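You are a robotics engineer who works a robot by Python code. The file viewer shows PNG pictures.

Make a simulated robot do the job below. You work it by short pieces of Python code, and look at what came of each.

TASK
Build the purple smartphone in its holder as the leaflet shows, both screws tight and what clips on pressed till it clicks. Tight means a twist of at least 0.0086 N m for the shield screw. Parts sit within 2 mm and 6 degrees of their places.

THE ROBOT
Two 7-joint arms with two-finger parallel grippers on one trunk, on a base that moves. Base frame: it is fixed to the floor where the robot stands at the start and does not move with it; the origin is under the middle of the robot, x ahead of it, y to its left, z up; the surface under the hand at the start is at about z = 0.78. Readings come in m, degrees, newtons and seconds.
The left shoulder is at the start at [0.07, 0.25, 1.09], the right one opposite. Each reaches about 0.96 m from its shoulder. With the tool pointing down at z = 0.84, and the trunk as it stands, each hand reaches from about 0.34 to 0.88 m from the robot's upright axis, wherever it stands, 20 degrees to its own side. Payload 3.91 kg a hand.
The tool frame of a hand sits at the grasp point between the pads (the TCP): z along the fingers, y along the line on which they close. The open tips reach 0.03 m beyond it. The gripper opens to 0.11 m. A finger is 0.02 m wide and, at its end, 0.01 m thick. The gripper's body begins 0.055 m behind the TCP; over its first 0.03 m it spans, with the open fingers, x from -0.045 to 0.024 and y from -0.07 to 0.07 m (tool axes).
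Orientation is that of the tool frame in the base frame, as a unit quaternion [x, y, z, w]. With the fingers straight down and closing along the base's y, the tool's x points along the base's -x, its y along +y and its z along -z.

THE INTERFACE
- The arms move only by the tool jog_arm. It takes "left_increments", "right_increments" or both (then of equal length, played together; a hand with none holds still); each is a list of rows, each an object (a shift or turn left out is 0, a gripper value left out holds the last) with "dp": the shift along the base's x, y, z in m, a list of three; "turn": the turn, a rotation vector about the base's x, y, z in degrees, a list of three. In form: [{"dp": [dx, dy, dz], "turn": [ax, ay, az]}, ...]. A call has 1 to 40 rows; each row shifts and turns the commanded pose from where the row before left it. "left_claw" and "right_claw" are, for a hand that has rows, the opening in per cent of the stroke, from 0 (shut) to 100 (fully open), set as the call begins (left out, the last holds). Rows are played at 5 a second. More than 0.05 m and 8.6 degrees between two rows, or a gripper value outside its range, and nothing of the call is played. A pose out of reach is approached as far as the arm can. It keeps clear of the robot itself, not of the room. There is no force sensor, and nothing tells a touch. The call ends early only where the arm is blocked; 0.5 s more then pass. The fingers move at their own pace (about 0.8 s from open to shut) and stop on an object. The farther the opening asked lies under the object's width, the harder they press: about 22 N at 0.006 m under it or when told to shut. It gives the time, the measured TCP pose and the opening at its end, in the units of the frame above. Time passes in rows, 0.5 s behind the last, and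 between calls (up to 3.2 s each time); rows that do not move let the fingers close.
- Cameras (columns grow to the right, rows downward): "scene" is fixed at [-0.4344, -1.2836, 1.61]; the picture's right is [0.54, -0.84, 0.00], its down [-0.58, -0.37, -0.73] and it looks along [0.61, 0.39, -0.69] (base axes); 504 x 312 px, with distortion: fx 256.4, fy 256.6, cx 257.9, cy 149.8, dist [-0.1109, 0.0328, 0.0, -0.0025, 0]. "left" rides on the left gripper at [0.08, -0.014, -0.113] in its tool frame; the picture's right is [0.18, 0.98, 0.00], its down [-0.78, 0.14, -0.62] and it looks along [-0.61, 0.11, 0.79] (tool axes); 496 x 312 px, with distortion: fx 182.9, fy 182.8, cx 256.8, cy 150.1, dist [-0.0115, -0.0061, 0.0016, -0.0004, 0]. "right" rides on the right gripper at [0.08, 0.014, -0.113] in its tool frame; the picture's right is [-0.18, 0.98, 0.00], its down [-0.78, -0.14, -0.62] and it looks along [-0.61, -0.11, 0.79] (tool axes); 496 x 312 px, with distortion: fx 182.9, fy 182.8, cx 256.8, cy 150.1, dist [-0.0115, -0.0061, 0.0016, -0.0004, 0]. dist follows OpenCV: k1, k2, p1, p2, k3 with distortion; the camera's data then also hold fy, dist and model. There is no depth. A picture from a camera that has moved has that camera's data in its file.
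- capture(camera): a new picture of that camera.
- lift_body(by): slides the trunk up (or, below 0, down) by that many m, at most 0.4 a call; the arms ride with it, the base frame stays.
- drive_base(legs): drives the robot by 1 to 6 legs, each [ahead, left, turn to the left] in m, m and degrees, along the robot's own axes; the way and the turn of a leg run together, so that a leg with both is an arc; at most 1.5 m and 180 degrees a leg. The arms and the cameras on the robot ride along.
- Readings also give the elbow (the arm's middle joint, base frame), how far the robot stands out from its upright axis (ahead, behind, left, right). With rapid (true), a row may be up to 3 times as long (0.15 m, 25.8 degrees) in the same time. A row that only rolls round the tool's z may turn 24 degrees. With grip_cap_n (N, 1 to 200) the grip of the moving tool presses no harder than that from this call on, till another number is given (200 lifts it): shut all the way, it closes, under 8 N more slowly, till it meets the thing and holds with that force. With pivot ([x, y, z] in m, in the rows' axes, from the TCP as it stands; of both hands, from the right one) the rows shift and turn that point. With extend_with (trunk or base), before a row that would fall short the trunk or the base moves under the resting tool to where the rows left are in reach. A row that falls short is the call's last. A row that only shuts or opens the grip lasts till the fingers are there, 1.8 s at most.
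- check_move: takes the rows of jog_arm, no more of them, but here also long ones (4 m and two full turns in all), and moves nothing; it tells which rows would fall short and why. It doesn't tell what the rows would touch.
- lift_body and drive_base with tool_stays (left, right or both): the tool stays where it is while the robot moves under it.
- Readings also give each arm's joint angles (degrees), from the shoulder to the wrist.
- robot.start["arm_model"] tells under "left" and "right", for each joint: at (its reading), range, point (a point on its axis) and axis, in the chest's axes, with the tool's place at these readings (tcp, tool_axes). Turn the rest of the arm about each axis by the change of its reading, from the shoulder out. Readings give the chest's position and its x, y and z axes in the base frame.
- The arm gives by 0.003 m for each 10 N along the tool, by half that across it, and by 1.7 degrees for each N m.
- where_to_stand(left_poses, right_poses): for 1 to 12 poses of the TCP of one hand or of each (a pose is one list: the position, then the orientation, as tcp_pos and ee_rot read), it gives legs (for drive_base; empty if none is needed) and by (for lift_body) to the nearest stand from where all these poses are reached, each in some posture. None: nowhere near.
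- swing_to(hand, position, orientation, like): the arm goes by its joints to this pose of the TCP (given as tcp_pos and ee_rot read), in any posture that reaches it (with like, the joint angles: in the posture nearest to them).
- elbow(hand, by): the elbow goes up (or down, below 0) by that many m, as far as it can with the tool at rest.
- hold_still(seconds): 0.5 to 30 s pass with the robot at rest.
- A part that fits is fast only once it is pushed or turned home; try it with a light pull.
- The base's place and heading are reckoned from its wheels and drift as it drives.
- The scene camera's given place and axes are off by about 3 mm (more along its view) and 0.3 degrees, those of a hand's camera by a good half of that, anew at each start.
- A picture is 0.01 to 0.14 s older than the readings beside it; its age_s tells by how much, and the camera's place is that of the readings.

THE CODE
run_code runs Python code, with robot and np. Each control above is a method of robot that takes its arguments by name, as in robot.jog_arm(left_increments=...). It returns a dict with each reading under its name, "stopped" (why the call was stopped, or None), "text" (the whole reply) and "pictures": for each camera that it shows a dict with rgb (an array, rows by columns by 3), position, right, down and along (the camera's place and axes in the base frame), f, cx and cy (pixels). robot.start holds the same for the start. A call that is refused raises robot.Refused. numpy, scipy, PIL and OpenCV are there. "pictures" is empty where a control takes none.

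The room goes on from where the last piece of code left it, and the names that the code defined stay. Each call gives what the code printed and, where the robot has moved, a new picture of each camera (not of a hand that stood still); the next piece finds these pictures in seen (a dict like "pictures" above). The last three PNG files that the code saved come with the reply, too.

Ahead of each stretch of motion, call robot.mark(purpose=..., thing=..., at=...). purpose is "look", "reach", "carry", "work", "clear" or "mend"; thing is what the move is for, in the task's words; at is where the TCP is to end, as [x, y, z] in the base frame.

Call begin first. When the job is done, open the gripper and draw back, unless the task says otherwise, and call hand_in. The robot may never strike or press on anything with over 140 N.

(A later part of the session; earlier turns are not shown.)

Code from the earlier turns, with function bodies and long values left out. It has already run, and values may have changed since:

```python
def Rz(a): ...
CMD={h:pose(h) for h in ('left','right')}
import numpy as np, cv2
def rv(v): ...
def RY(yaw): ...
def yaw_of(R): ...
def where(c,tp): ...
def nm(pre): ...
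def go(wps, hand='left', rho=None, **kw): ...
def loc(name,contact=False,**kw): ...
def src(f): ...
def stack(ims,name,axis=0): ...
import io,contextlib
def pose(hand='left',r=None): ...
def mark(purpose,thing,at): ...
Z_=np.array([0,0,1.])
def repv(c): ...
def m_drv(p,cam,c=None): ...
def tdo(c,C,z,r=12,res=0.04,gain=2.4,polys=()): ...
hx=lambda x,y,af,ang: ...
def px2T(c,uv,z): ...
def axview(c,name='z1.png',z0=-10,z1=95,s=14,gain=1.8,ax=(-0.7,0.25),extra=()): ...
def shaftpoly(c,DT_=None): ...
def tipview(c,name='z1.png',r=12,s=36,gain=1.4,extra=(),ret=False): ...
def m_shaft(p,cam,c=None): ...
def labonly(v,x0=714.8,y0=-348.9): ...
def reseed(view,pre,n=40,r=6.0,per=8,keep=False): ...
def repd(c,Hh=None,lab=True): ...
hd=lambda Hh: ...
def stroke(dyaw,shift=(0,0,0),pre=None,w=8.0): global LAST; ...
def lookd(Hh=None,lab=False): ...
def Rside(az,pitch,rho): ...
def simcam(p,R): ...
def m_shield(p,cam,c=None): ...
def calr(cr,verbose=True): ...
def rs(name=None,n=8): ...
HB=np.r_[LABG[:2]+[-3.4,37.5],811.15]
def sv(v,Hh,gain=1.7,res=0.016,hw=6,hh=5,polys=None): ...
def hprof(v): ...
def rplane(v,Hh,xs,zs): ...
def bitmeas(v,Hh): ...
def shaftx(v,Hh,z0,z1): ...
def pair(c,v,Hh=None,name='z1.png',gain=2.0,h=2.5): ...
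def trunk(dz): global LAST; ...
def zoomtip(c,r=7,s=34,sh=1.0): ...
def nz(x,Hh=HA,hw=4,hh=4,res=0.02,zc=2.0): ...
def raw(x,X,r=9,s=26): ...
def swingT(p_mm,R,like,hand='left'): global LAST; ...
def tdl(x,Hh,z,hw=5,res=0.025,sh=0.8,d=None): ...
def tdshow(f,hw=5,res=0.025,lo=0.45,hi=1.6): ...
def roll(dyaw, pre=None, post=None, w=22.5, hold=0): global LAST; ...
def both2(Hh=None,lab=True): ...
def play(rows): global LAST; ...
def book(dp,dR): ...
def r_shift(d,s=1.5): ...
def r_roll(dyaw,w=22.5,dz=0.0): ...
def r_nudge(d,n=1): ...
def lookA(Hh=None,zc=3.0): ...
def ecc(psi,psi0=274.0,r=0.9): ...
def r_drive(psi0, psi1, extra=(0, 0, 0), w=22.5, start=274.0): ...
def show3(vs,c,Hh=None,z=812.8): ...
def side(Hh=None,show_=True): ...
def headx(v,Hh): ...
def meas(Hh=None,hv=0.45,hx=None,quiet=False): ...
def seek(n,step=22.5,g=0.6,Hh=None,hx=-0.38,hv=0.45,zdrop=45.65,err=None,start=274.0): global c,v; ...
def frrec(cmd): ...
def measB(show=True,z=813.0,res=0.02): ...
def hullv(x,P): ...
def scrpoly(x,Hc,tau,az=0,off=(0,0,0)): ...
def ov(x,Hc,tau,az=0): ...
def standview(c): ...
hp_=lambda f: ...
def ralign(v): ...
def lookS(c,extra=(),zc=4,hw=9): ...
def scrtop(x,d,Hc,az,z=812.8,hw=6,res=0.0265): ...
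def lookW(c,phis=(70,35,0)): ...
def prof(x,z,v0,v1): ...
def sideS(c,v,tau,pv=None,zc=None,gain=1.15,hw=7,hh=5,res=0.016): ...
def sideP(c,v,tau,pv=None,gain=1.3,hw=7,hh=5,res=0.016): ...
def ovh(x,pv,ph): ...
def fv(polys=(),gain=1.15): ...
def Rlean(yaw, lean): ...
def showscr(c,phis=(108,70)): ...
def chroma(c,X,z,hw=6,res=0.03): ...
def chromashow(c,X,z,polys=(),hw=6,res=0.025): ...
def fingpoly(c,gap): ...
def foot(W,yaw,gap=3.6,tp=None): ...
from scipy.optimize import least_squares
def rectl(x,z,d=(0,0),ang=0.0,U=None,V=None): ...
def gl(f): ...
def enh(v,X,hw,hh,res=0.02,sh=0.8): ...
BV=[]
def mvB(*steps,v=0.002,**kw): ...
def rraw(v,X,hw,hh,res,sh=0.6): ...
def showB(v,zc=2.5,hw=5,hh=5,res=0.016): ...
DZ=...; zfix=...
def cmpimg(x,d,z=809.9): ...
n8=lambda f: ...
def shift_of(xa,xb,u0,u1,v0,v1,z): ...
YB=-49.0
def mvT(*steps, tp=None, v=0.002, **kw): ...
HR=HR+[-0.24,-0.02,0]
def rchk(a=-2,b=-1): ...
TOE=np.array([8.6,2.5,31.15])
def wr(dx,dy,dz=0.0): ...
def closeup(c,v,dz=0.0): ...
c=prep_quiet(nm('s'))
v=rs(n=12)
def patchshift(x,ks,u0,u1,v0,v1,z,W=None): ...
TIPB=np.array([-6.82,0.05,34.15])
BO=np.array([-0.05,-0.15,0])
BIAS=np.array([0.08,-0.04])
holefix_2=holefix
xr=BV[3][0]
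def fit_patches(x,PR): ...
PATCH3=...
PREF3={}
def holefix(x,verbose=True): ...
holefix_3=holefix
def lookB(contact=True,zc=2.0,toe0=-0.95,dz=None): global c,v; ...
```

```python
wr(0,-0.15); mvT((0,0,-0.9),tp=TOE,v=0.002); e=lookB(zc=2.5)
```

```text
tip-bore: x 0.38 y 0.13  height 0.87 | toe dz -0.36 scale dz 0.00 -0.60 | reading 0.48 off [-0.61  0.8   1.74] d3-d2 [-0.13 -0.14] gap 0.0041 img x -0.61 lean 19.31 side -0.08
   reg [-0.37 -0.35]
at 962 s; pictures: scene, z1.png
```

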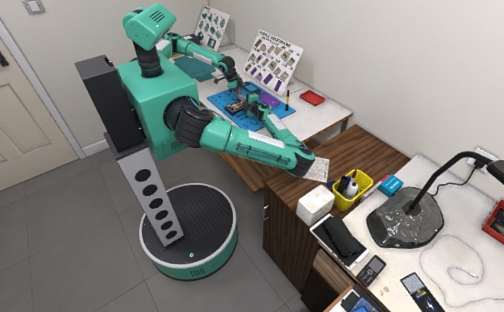

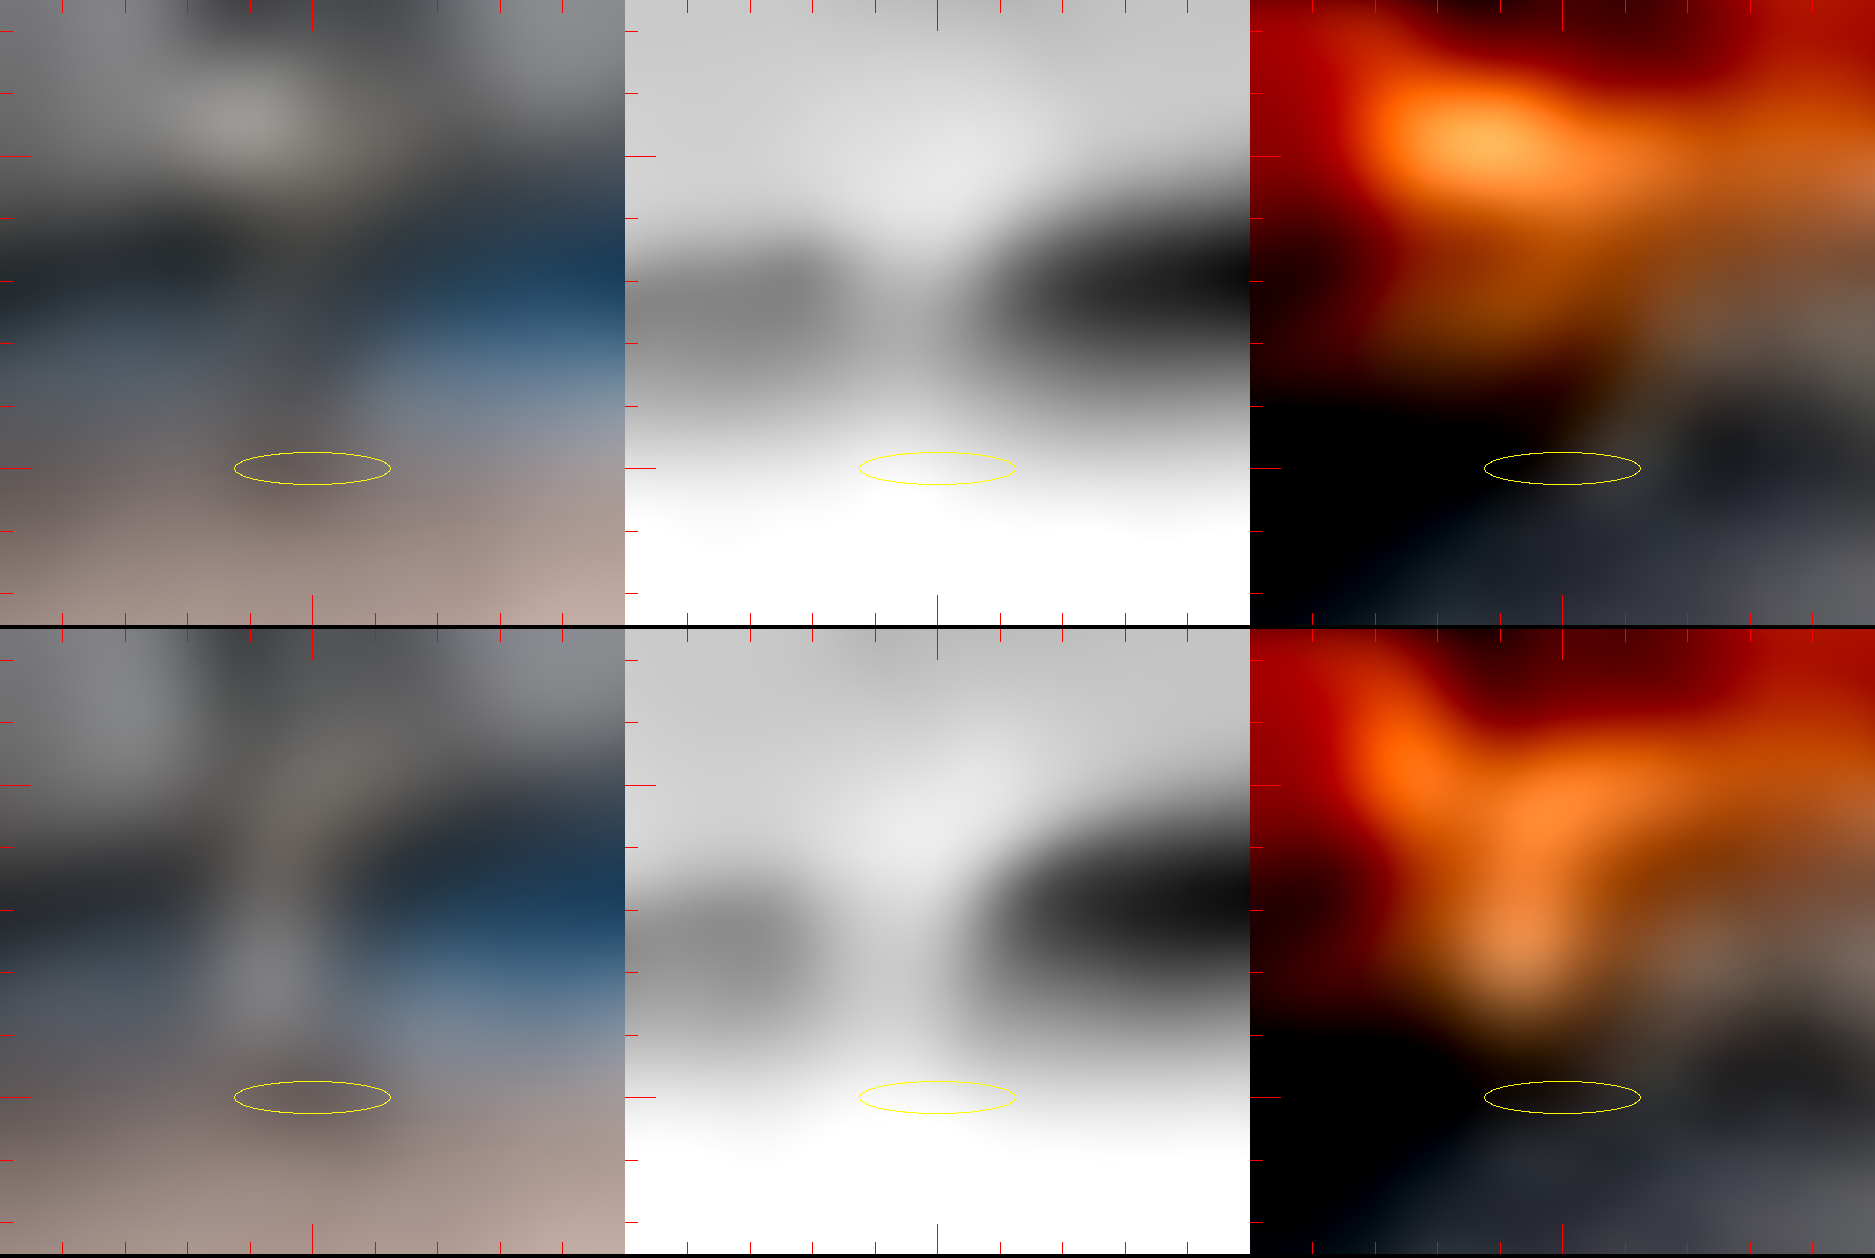

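```python
TOE=np.array([8.65,2.5,31.12])
mvT((-0.3,0,0,-1.5),tp=TOE,v=0.002,wmax=0.8); e=lookB(zc=2.5)
```

```text
tip-bore: x 0.13 y 0.34  height 0.46 | toe dz -0.07 scale dz 0.81 -0.13 | reading -0.11 off [-0.61  0.74  1.74] d3-d2 [ 0.21 -0.43] gap 0.0041 img x -0.29 lean 17.82 side -0.05
   reg [-0.2  -0.16]
at 962 s; pictures: scene, z1.png
```

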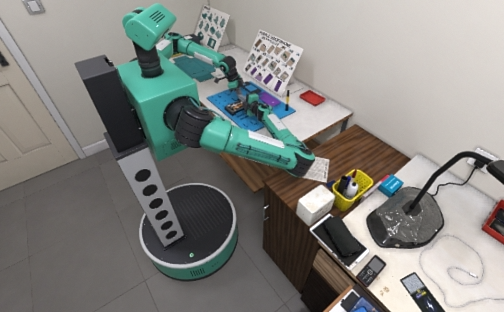

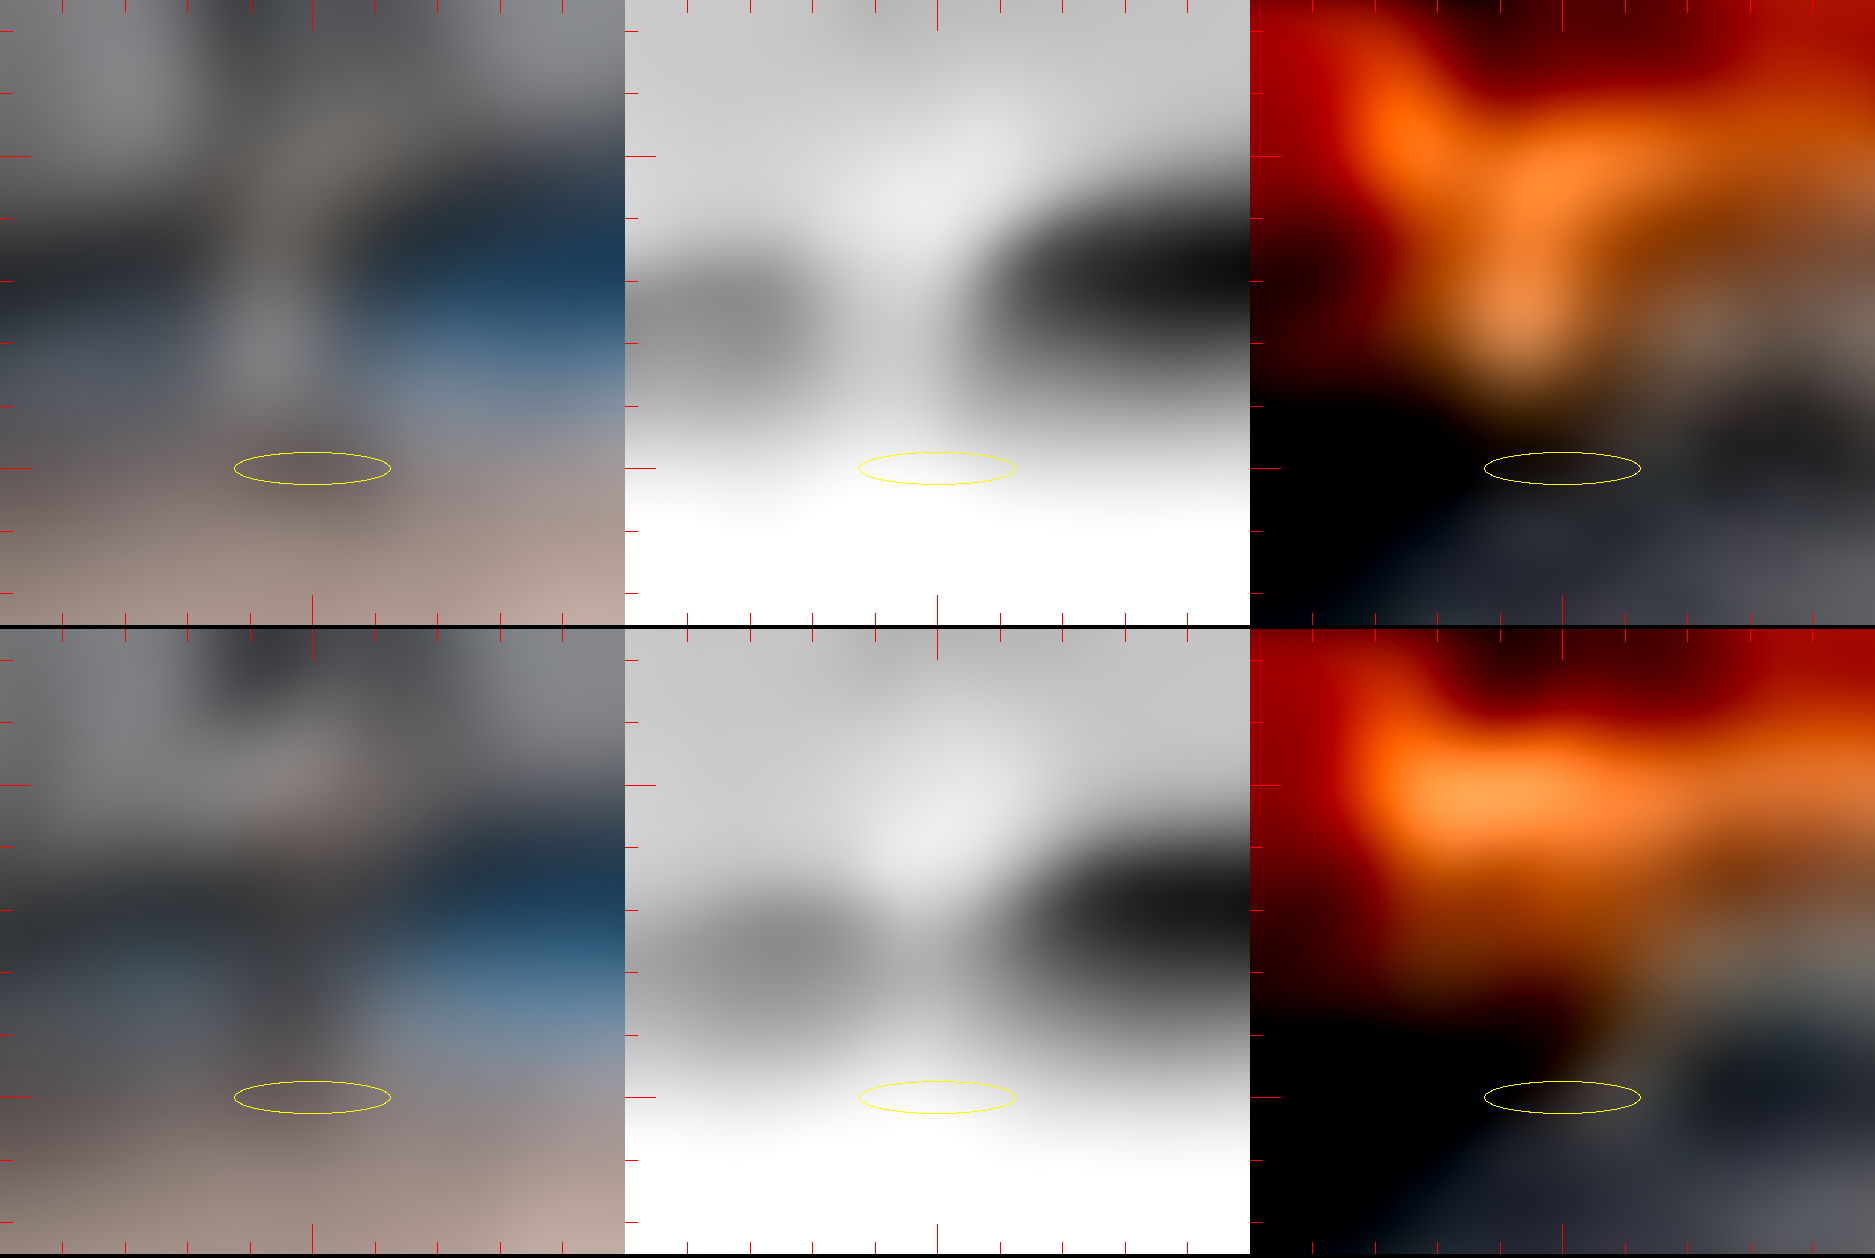

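```python
def rockT(dl,dpsi=0.0,dx=0.0,dy=0.0,dz=0.0,w=0.7):
    p0,R0=CMD['left']; Rh=RY(YB); h=p0*1e3+R0@TOE; R_=Rz(dpsi)@rv(Rh[:,1]*(-dl))@R0
    go([((h+Rh@[dx,dy,0]+Z_*dz-R_@TOE)*1e-3,R_,0.002)],quiet=True,wmax=w)
rockT(-1.1,-1.0); e=lookB(zc=2.0); print(yaw_of(c['R']))
```

```text
tip-bore: x -0.34 y 0.12  height 0.11 | toe dz -0.09 scale dz 1.03 -0.04 | reading -0.05 off [-0.33  0.38  1.75] d3-d2 [ 0.18 -0.5 ] gap 0.0041 img x -0.22 lean 16.53 side -0.14
   reg [-0.28 -0.39]
-49.69476562894675
at 963 s; pictures: scene, z1.png
```

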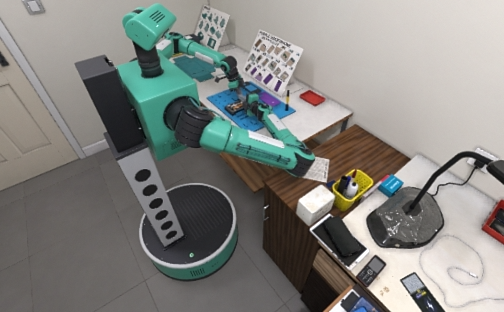

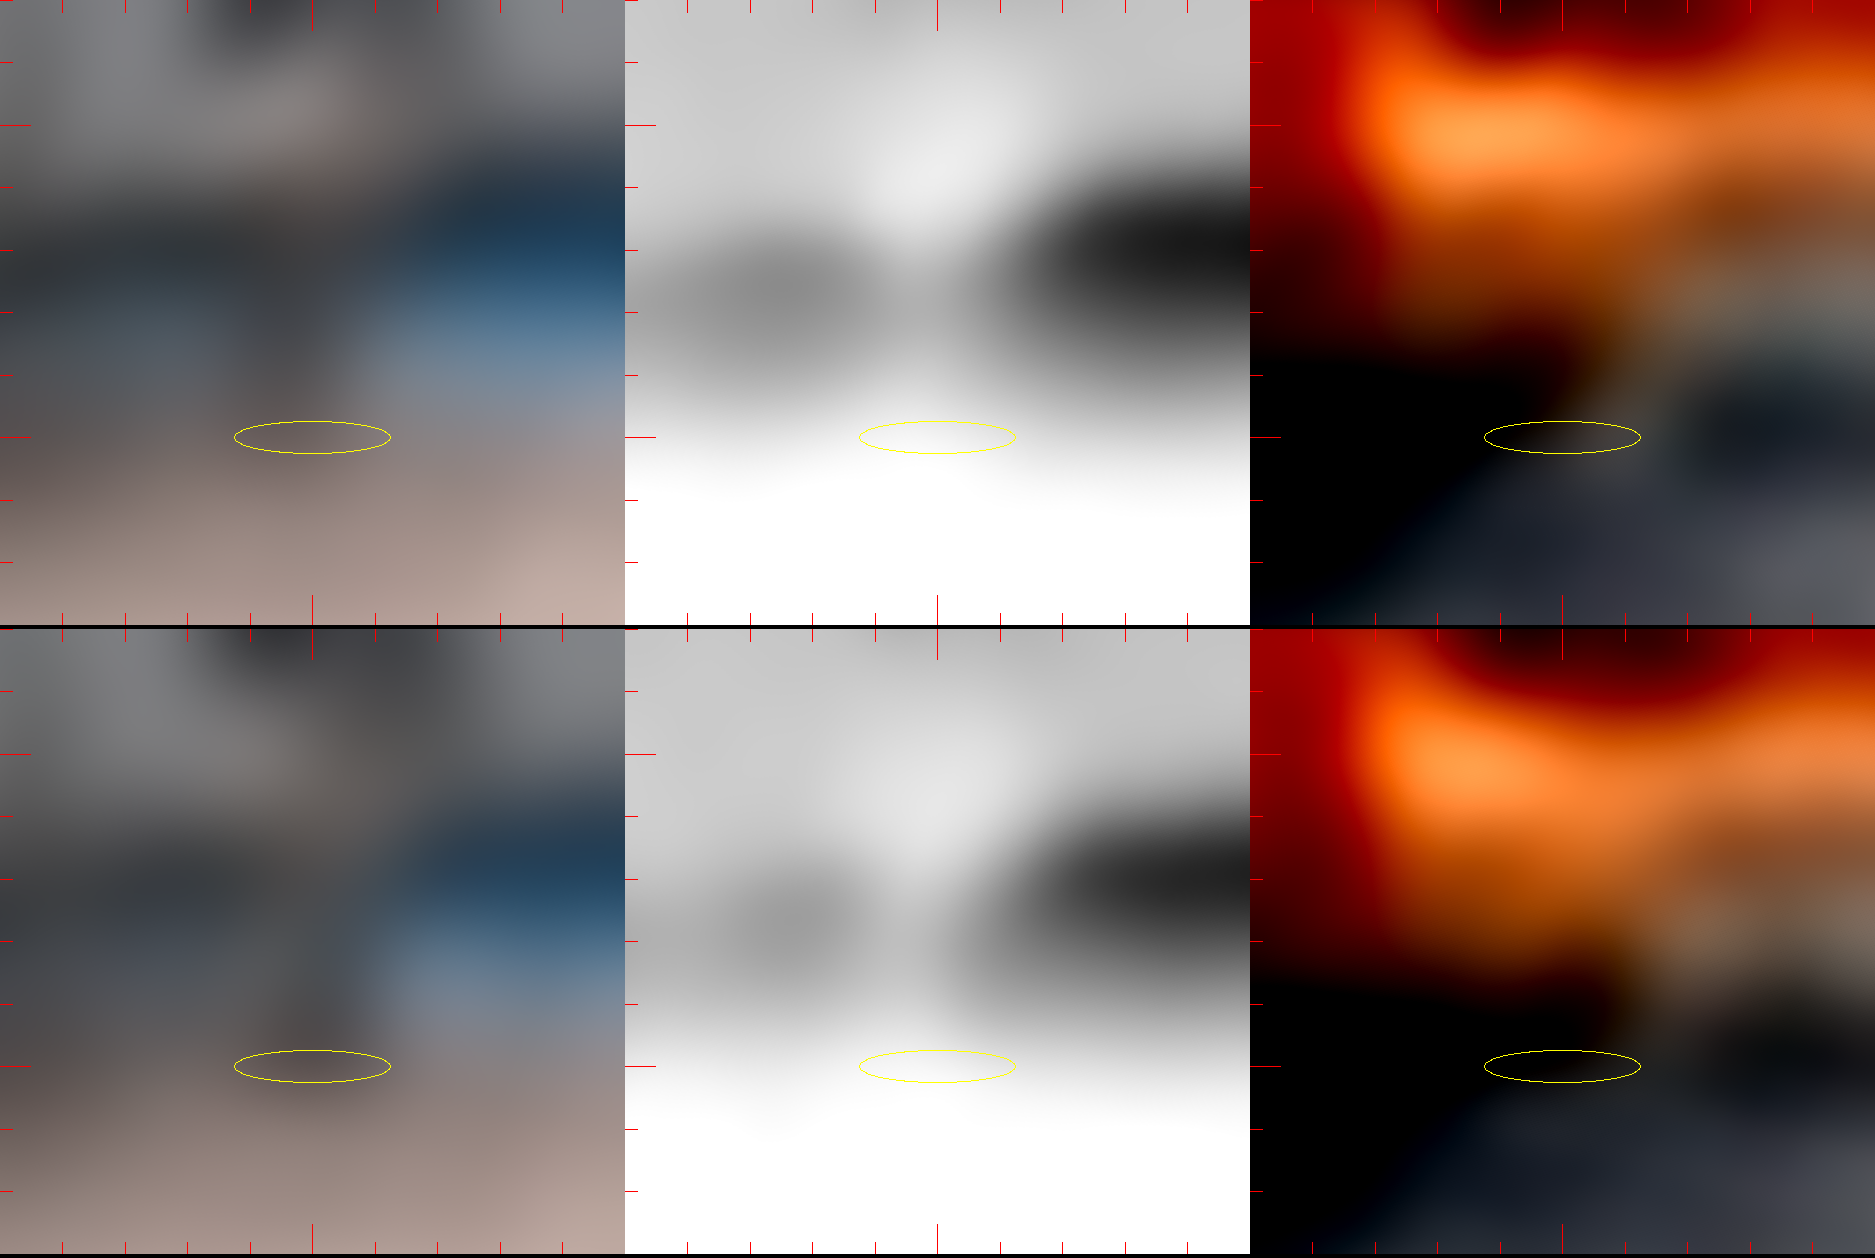

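```python
import time
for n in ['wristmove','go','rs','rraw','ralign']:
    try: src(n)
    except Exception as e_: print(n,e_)
print(lookB())
```

```text
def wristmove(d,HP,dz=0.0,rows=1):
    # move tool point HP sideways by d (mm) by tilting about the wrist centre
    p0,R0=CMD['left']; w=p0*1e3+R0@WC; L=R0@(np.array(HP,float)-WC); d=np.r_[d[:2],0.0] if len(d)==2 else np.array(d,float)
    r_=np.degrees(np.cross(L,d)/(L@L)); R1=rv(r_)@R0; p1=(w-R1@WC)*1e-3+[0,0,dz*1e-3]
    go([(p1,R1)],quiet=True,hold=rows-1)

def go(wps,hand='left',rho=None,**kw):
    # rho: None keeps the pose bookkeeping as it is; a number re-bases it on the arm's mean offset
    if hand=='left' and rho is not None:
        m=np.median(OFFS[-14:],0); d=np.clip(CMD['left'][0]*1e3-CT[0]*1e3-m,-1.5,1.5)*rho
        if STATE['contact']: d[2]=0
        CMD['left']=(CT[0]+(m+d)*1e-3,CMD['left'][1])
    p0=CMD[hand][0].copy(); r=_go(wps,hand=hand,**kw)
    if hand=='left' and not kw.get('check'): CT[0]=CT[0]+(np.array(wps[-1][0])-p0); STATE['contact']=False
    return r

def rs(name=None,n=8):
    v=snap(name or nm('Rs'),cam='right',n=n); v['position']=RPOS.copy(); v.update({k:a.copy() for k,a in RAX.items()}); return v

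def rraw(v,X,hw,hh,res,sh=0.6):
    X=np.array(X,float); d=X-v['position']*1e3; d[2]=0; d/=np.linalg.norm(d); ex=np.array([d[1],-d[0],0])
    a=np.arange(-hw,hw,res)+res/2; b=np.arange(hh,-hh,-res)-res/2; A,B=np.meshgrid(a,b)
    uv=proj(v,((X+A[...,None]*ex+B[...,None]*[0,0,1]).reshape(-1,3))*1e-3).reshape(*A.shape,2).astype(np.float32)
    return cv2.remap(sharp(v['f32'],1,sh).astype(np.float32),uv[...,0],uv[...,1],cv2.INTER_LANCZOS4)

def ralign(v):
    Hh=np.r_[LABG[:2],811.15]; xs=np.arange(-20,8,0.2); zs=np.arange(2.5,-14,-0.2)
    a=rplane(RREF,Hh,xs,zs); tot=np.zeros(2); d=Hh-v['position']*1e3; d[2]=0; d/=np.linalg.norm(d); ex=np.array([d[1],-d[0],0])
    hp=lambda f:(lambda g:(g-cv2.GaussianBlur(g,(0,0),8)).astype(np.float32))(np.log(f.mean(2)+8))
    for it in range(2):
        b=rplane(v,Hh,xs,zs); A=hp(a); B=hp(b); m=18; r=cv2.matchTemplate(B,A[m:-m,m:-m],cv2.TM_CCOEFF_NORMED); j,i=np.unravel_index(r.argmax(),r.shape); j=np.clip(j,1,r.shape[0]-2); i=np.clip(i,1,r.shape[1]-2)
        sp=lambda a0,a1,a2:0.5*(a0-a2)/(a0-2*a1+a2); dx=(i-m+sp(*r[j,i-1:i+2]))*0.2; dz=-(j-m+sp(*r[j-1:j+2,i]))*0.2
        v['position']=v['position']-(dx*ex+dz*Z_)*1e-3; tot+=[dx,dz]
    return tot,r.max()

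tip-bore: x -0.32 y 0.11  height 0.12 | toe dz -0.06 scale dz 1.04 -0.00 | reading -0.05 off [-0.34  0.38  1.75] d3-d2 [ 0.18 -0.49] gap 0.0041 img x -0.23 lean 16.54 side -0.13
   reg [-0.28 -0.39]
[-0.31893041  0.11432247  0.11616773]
at 963 s; pictures: z1.png
```

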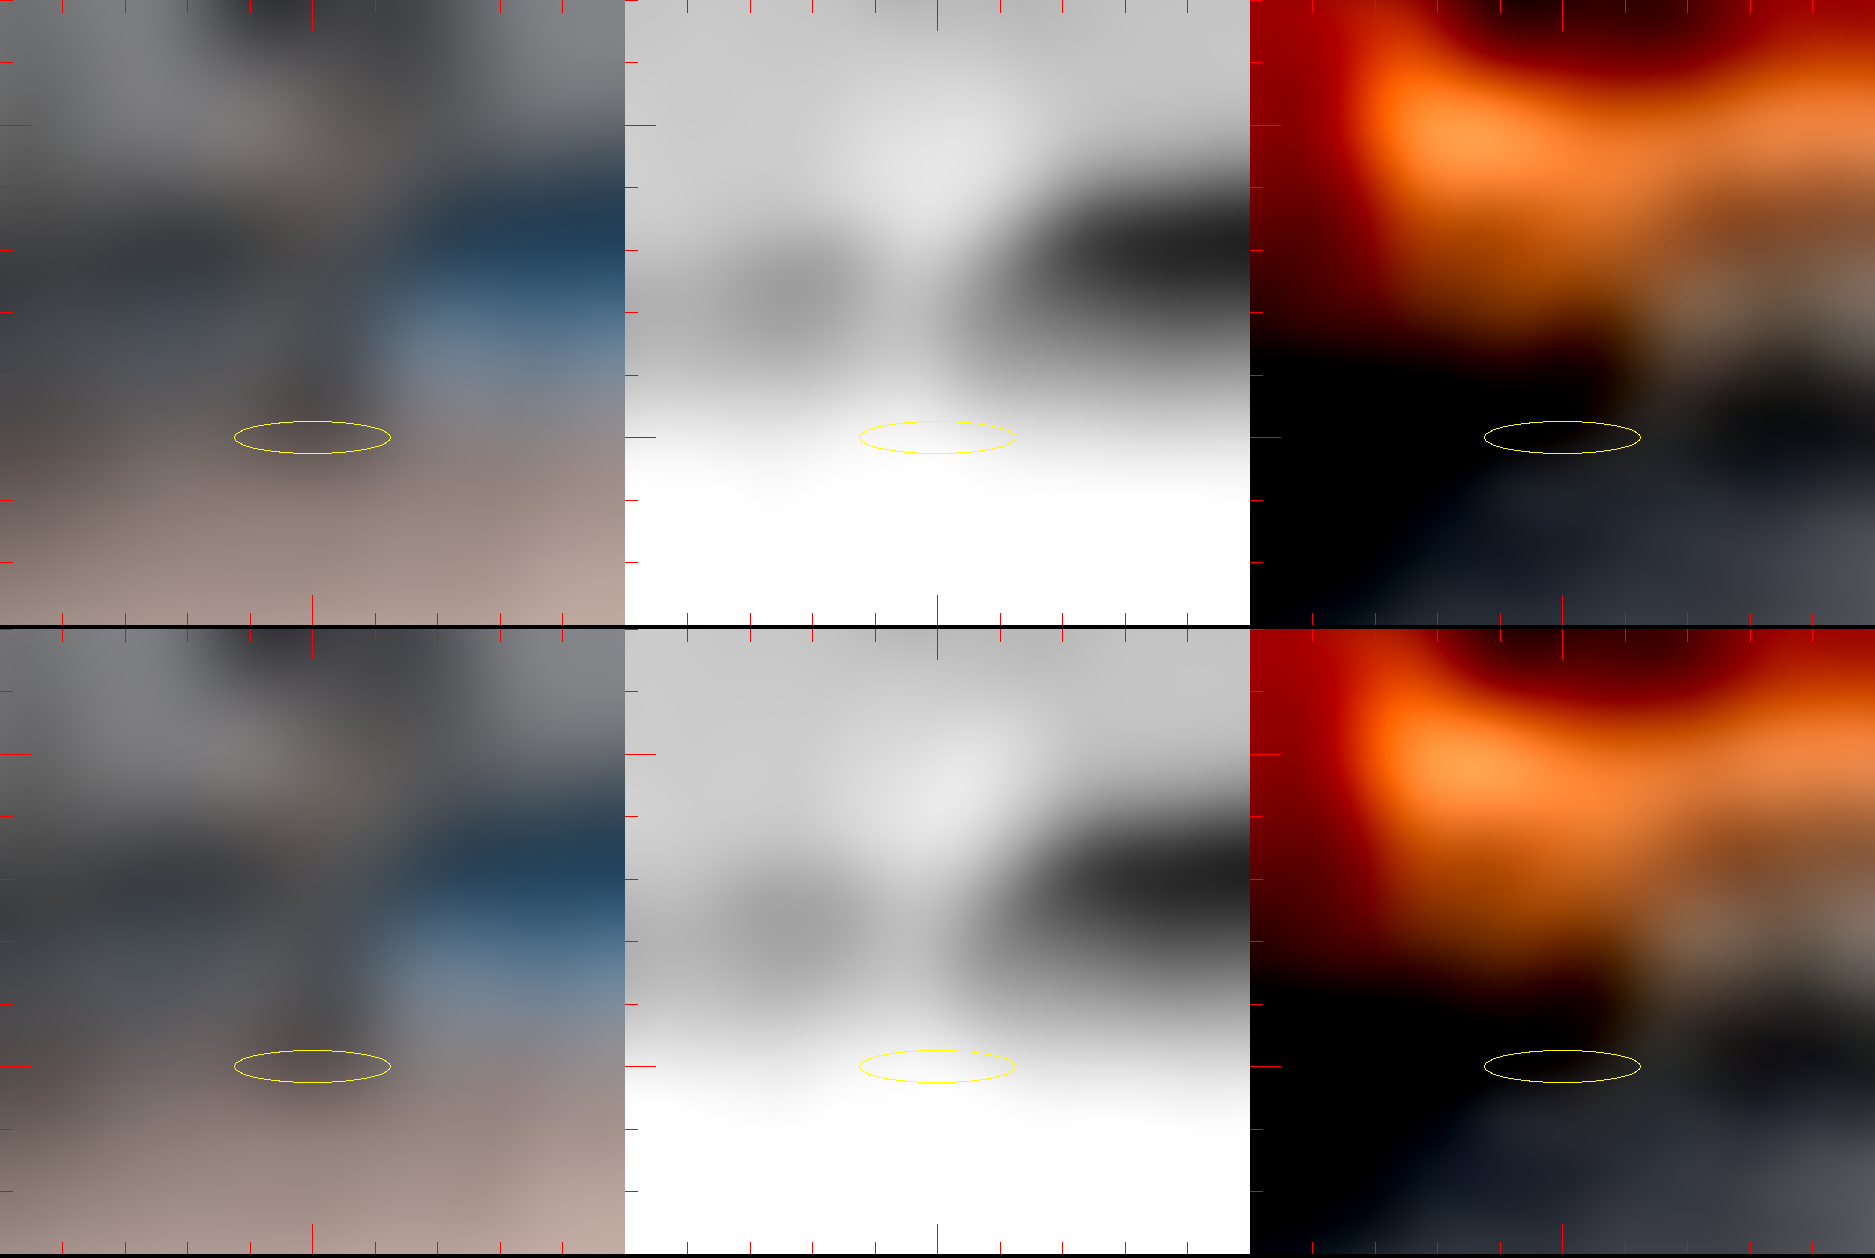

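```python
mark('mend','shield screw',CMD['left'][0])
rockT(0,dx=0.5)
print(lookB())
```

```text
tip-bore: x -0.20 y 0.06  height 0.11 | toe dz 0.09 scale dz 0.94 0.06 | reading -0.05 off [ 0.02 -0.08  1.75] d3-d2 [ 0.2  -0.45] gap 0.0041 img x -0.34 lean 16.52 side -0.16
   reg [-0.28 -0.39]
[-0.19559777  0.05788677  0.1121115 ]
at 964 s; pictures: scene, z1.png
```

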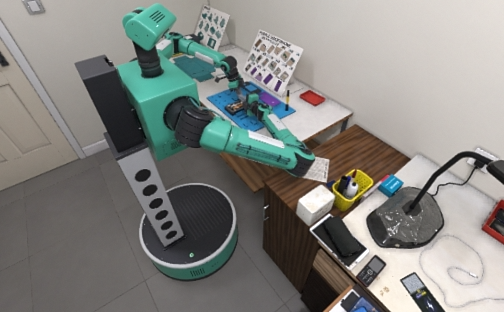

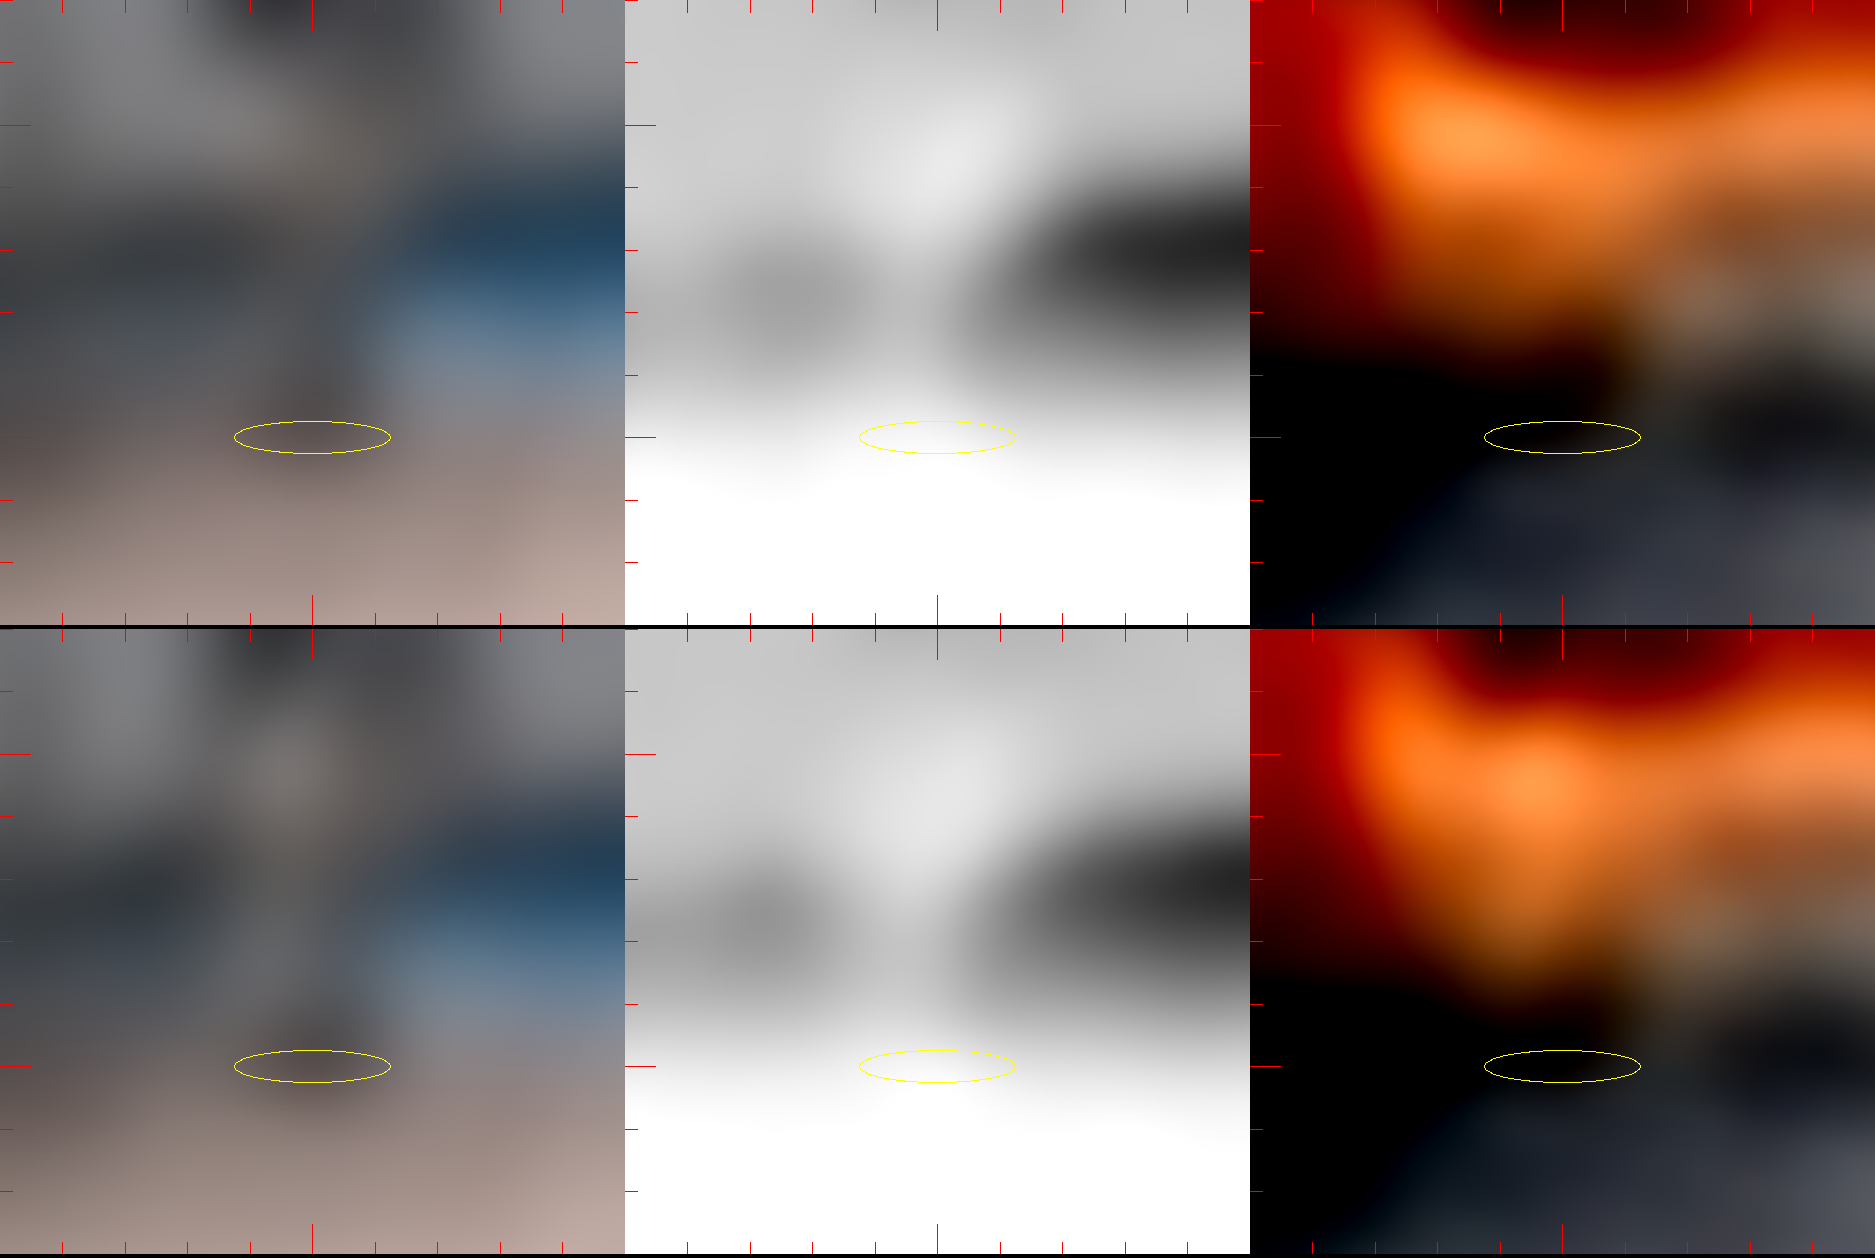

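```python
def fshift(va,vb,zc=9,hw=9,hh=5,res=0.05):
    X=HR+[0,0,zc]; A=np.log(rraw(va,X,hw,hh,res).mean(2)+8).astype(np.float32); B=np.log(rraw(vb,X,hw,hh,res).mean(2)+8).astype(np.float32)
    m=30; r=cv2.matchTemplate(B,A[m:-m,m:-m],cv2.TM_CCOEFF_NORMED); j,i=np.unravel_index(r.argmax(),r.shape); j=np.clip(j,1,r.shape[0]-2); i=np.clip(i,1,r.shape[1]-2)
    sp=lambda a0,a1,a2:0.5*(a0-a2)/(a0-2*a1+a2)
    return round((i-m+sp(*r[j,i-1:i+2]))*res,2),round(-(j-m+sp(*r[j-1:j+2,i]))*res,2),round(float(r.max()),3)
for i in range(-7,0):
    print(i,BV[i][2].round(2),BV[i][3][2].round(2),'img %.2f'%(-0.56*BV[i][2][0]+0.83*BV[i][2][1]-0.5),fshift(BV[-1][1],BV[i][1]))
print(lookB())
```

```text
-7 [ 0.59 -0.74] 0.87 img -1.44 (np.float64(-1.45), np.float64(1.13), 0.978)
-6 [0.17 0.23] 0.86 img -0.41 (np.float64(-0.46), np.float64(1.05), 0.975)
-5 [0.38 0.13] 0.87 img -0.61 (np.float64(-0.49), np.float64(0.87), 0.969)
-4 [0.13 0.34] 0.46 img -0.29 (np.float64(-0.16), np.float64(0.46), 0.987)
-3 [-0.34  0.12] 0.11 img -0.22 (np.float64(-0.02), np.float64(0.17), 0.993)
-2 [-0.32  0.11] 0.12 img -0.23 (np.float64(-0.03), np.float64(0.21), 0.993)
-1 [-0.2   0.06] 0.11 img -0.34 (np.float64(-0.0), np.float64(-0.0), 1.0)
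tip-bore: x -0.19 y 0.05  height 0.11 | toe dz 0.05 scale dz 0.89 0.02 | reading -0.05 off [ 0.02 -0.05  1.75] d3-d2 [ 0.21 -0.44] gap 0.0041 img x -0.35 lean 16.52 side -0.16
   reg [-0.28 -0.39]
[-0.19048575  0.05420198  0.11208546]
at 964 s; pictures: z1.png
```

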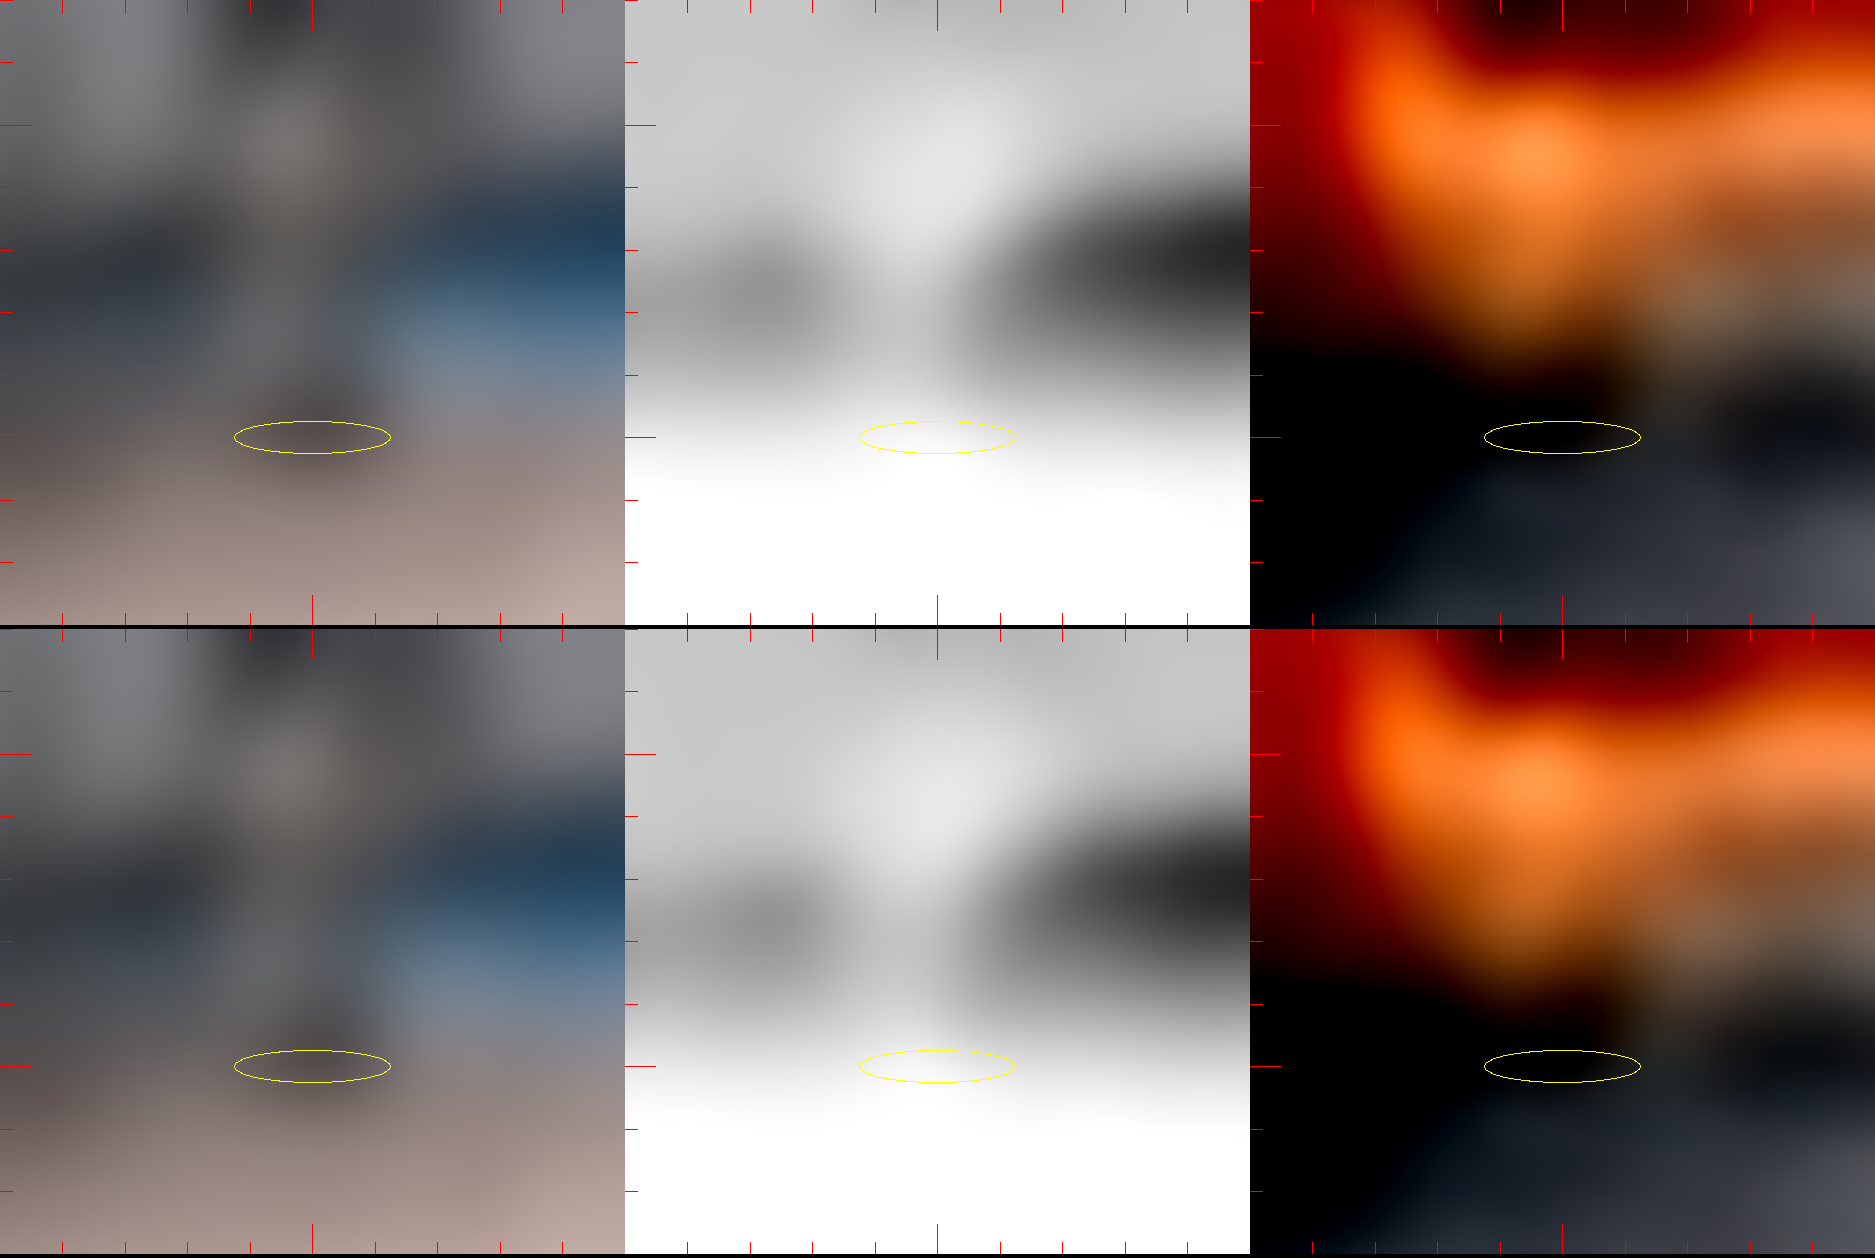

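```python
rockT(-1.0,dx=0.5)
print(lookB()); print(fshift(BV[-2][1],BV[-1][1]))
```

```text
tip-bore: x -0.20 y -0.00  height -0.04 | toe dz -0.08 scale dz 0.71 -0.02 | reading -0.20 off [ 0.23 -0.24  1.75] d3-d2 [ 0.25 -0.39] gap 0.0041 img x -0.39 lean 15.96 side -0.22
   reg [-0.26 -0.05]
[-0.20358494 -0.00144884 -0.04001869]
(np.float64(-0.23), np.float64(-0.11), 0.993)
at 964 s; pictures: scene, z1.png
```

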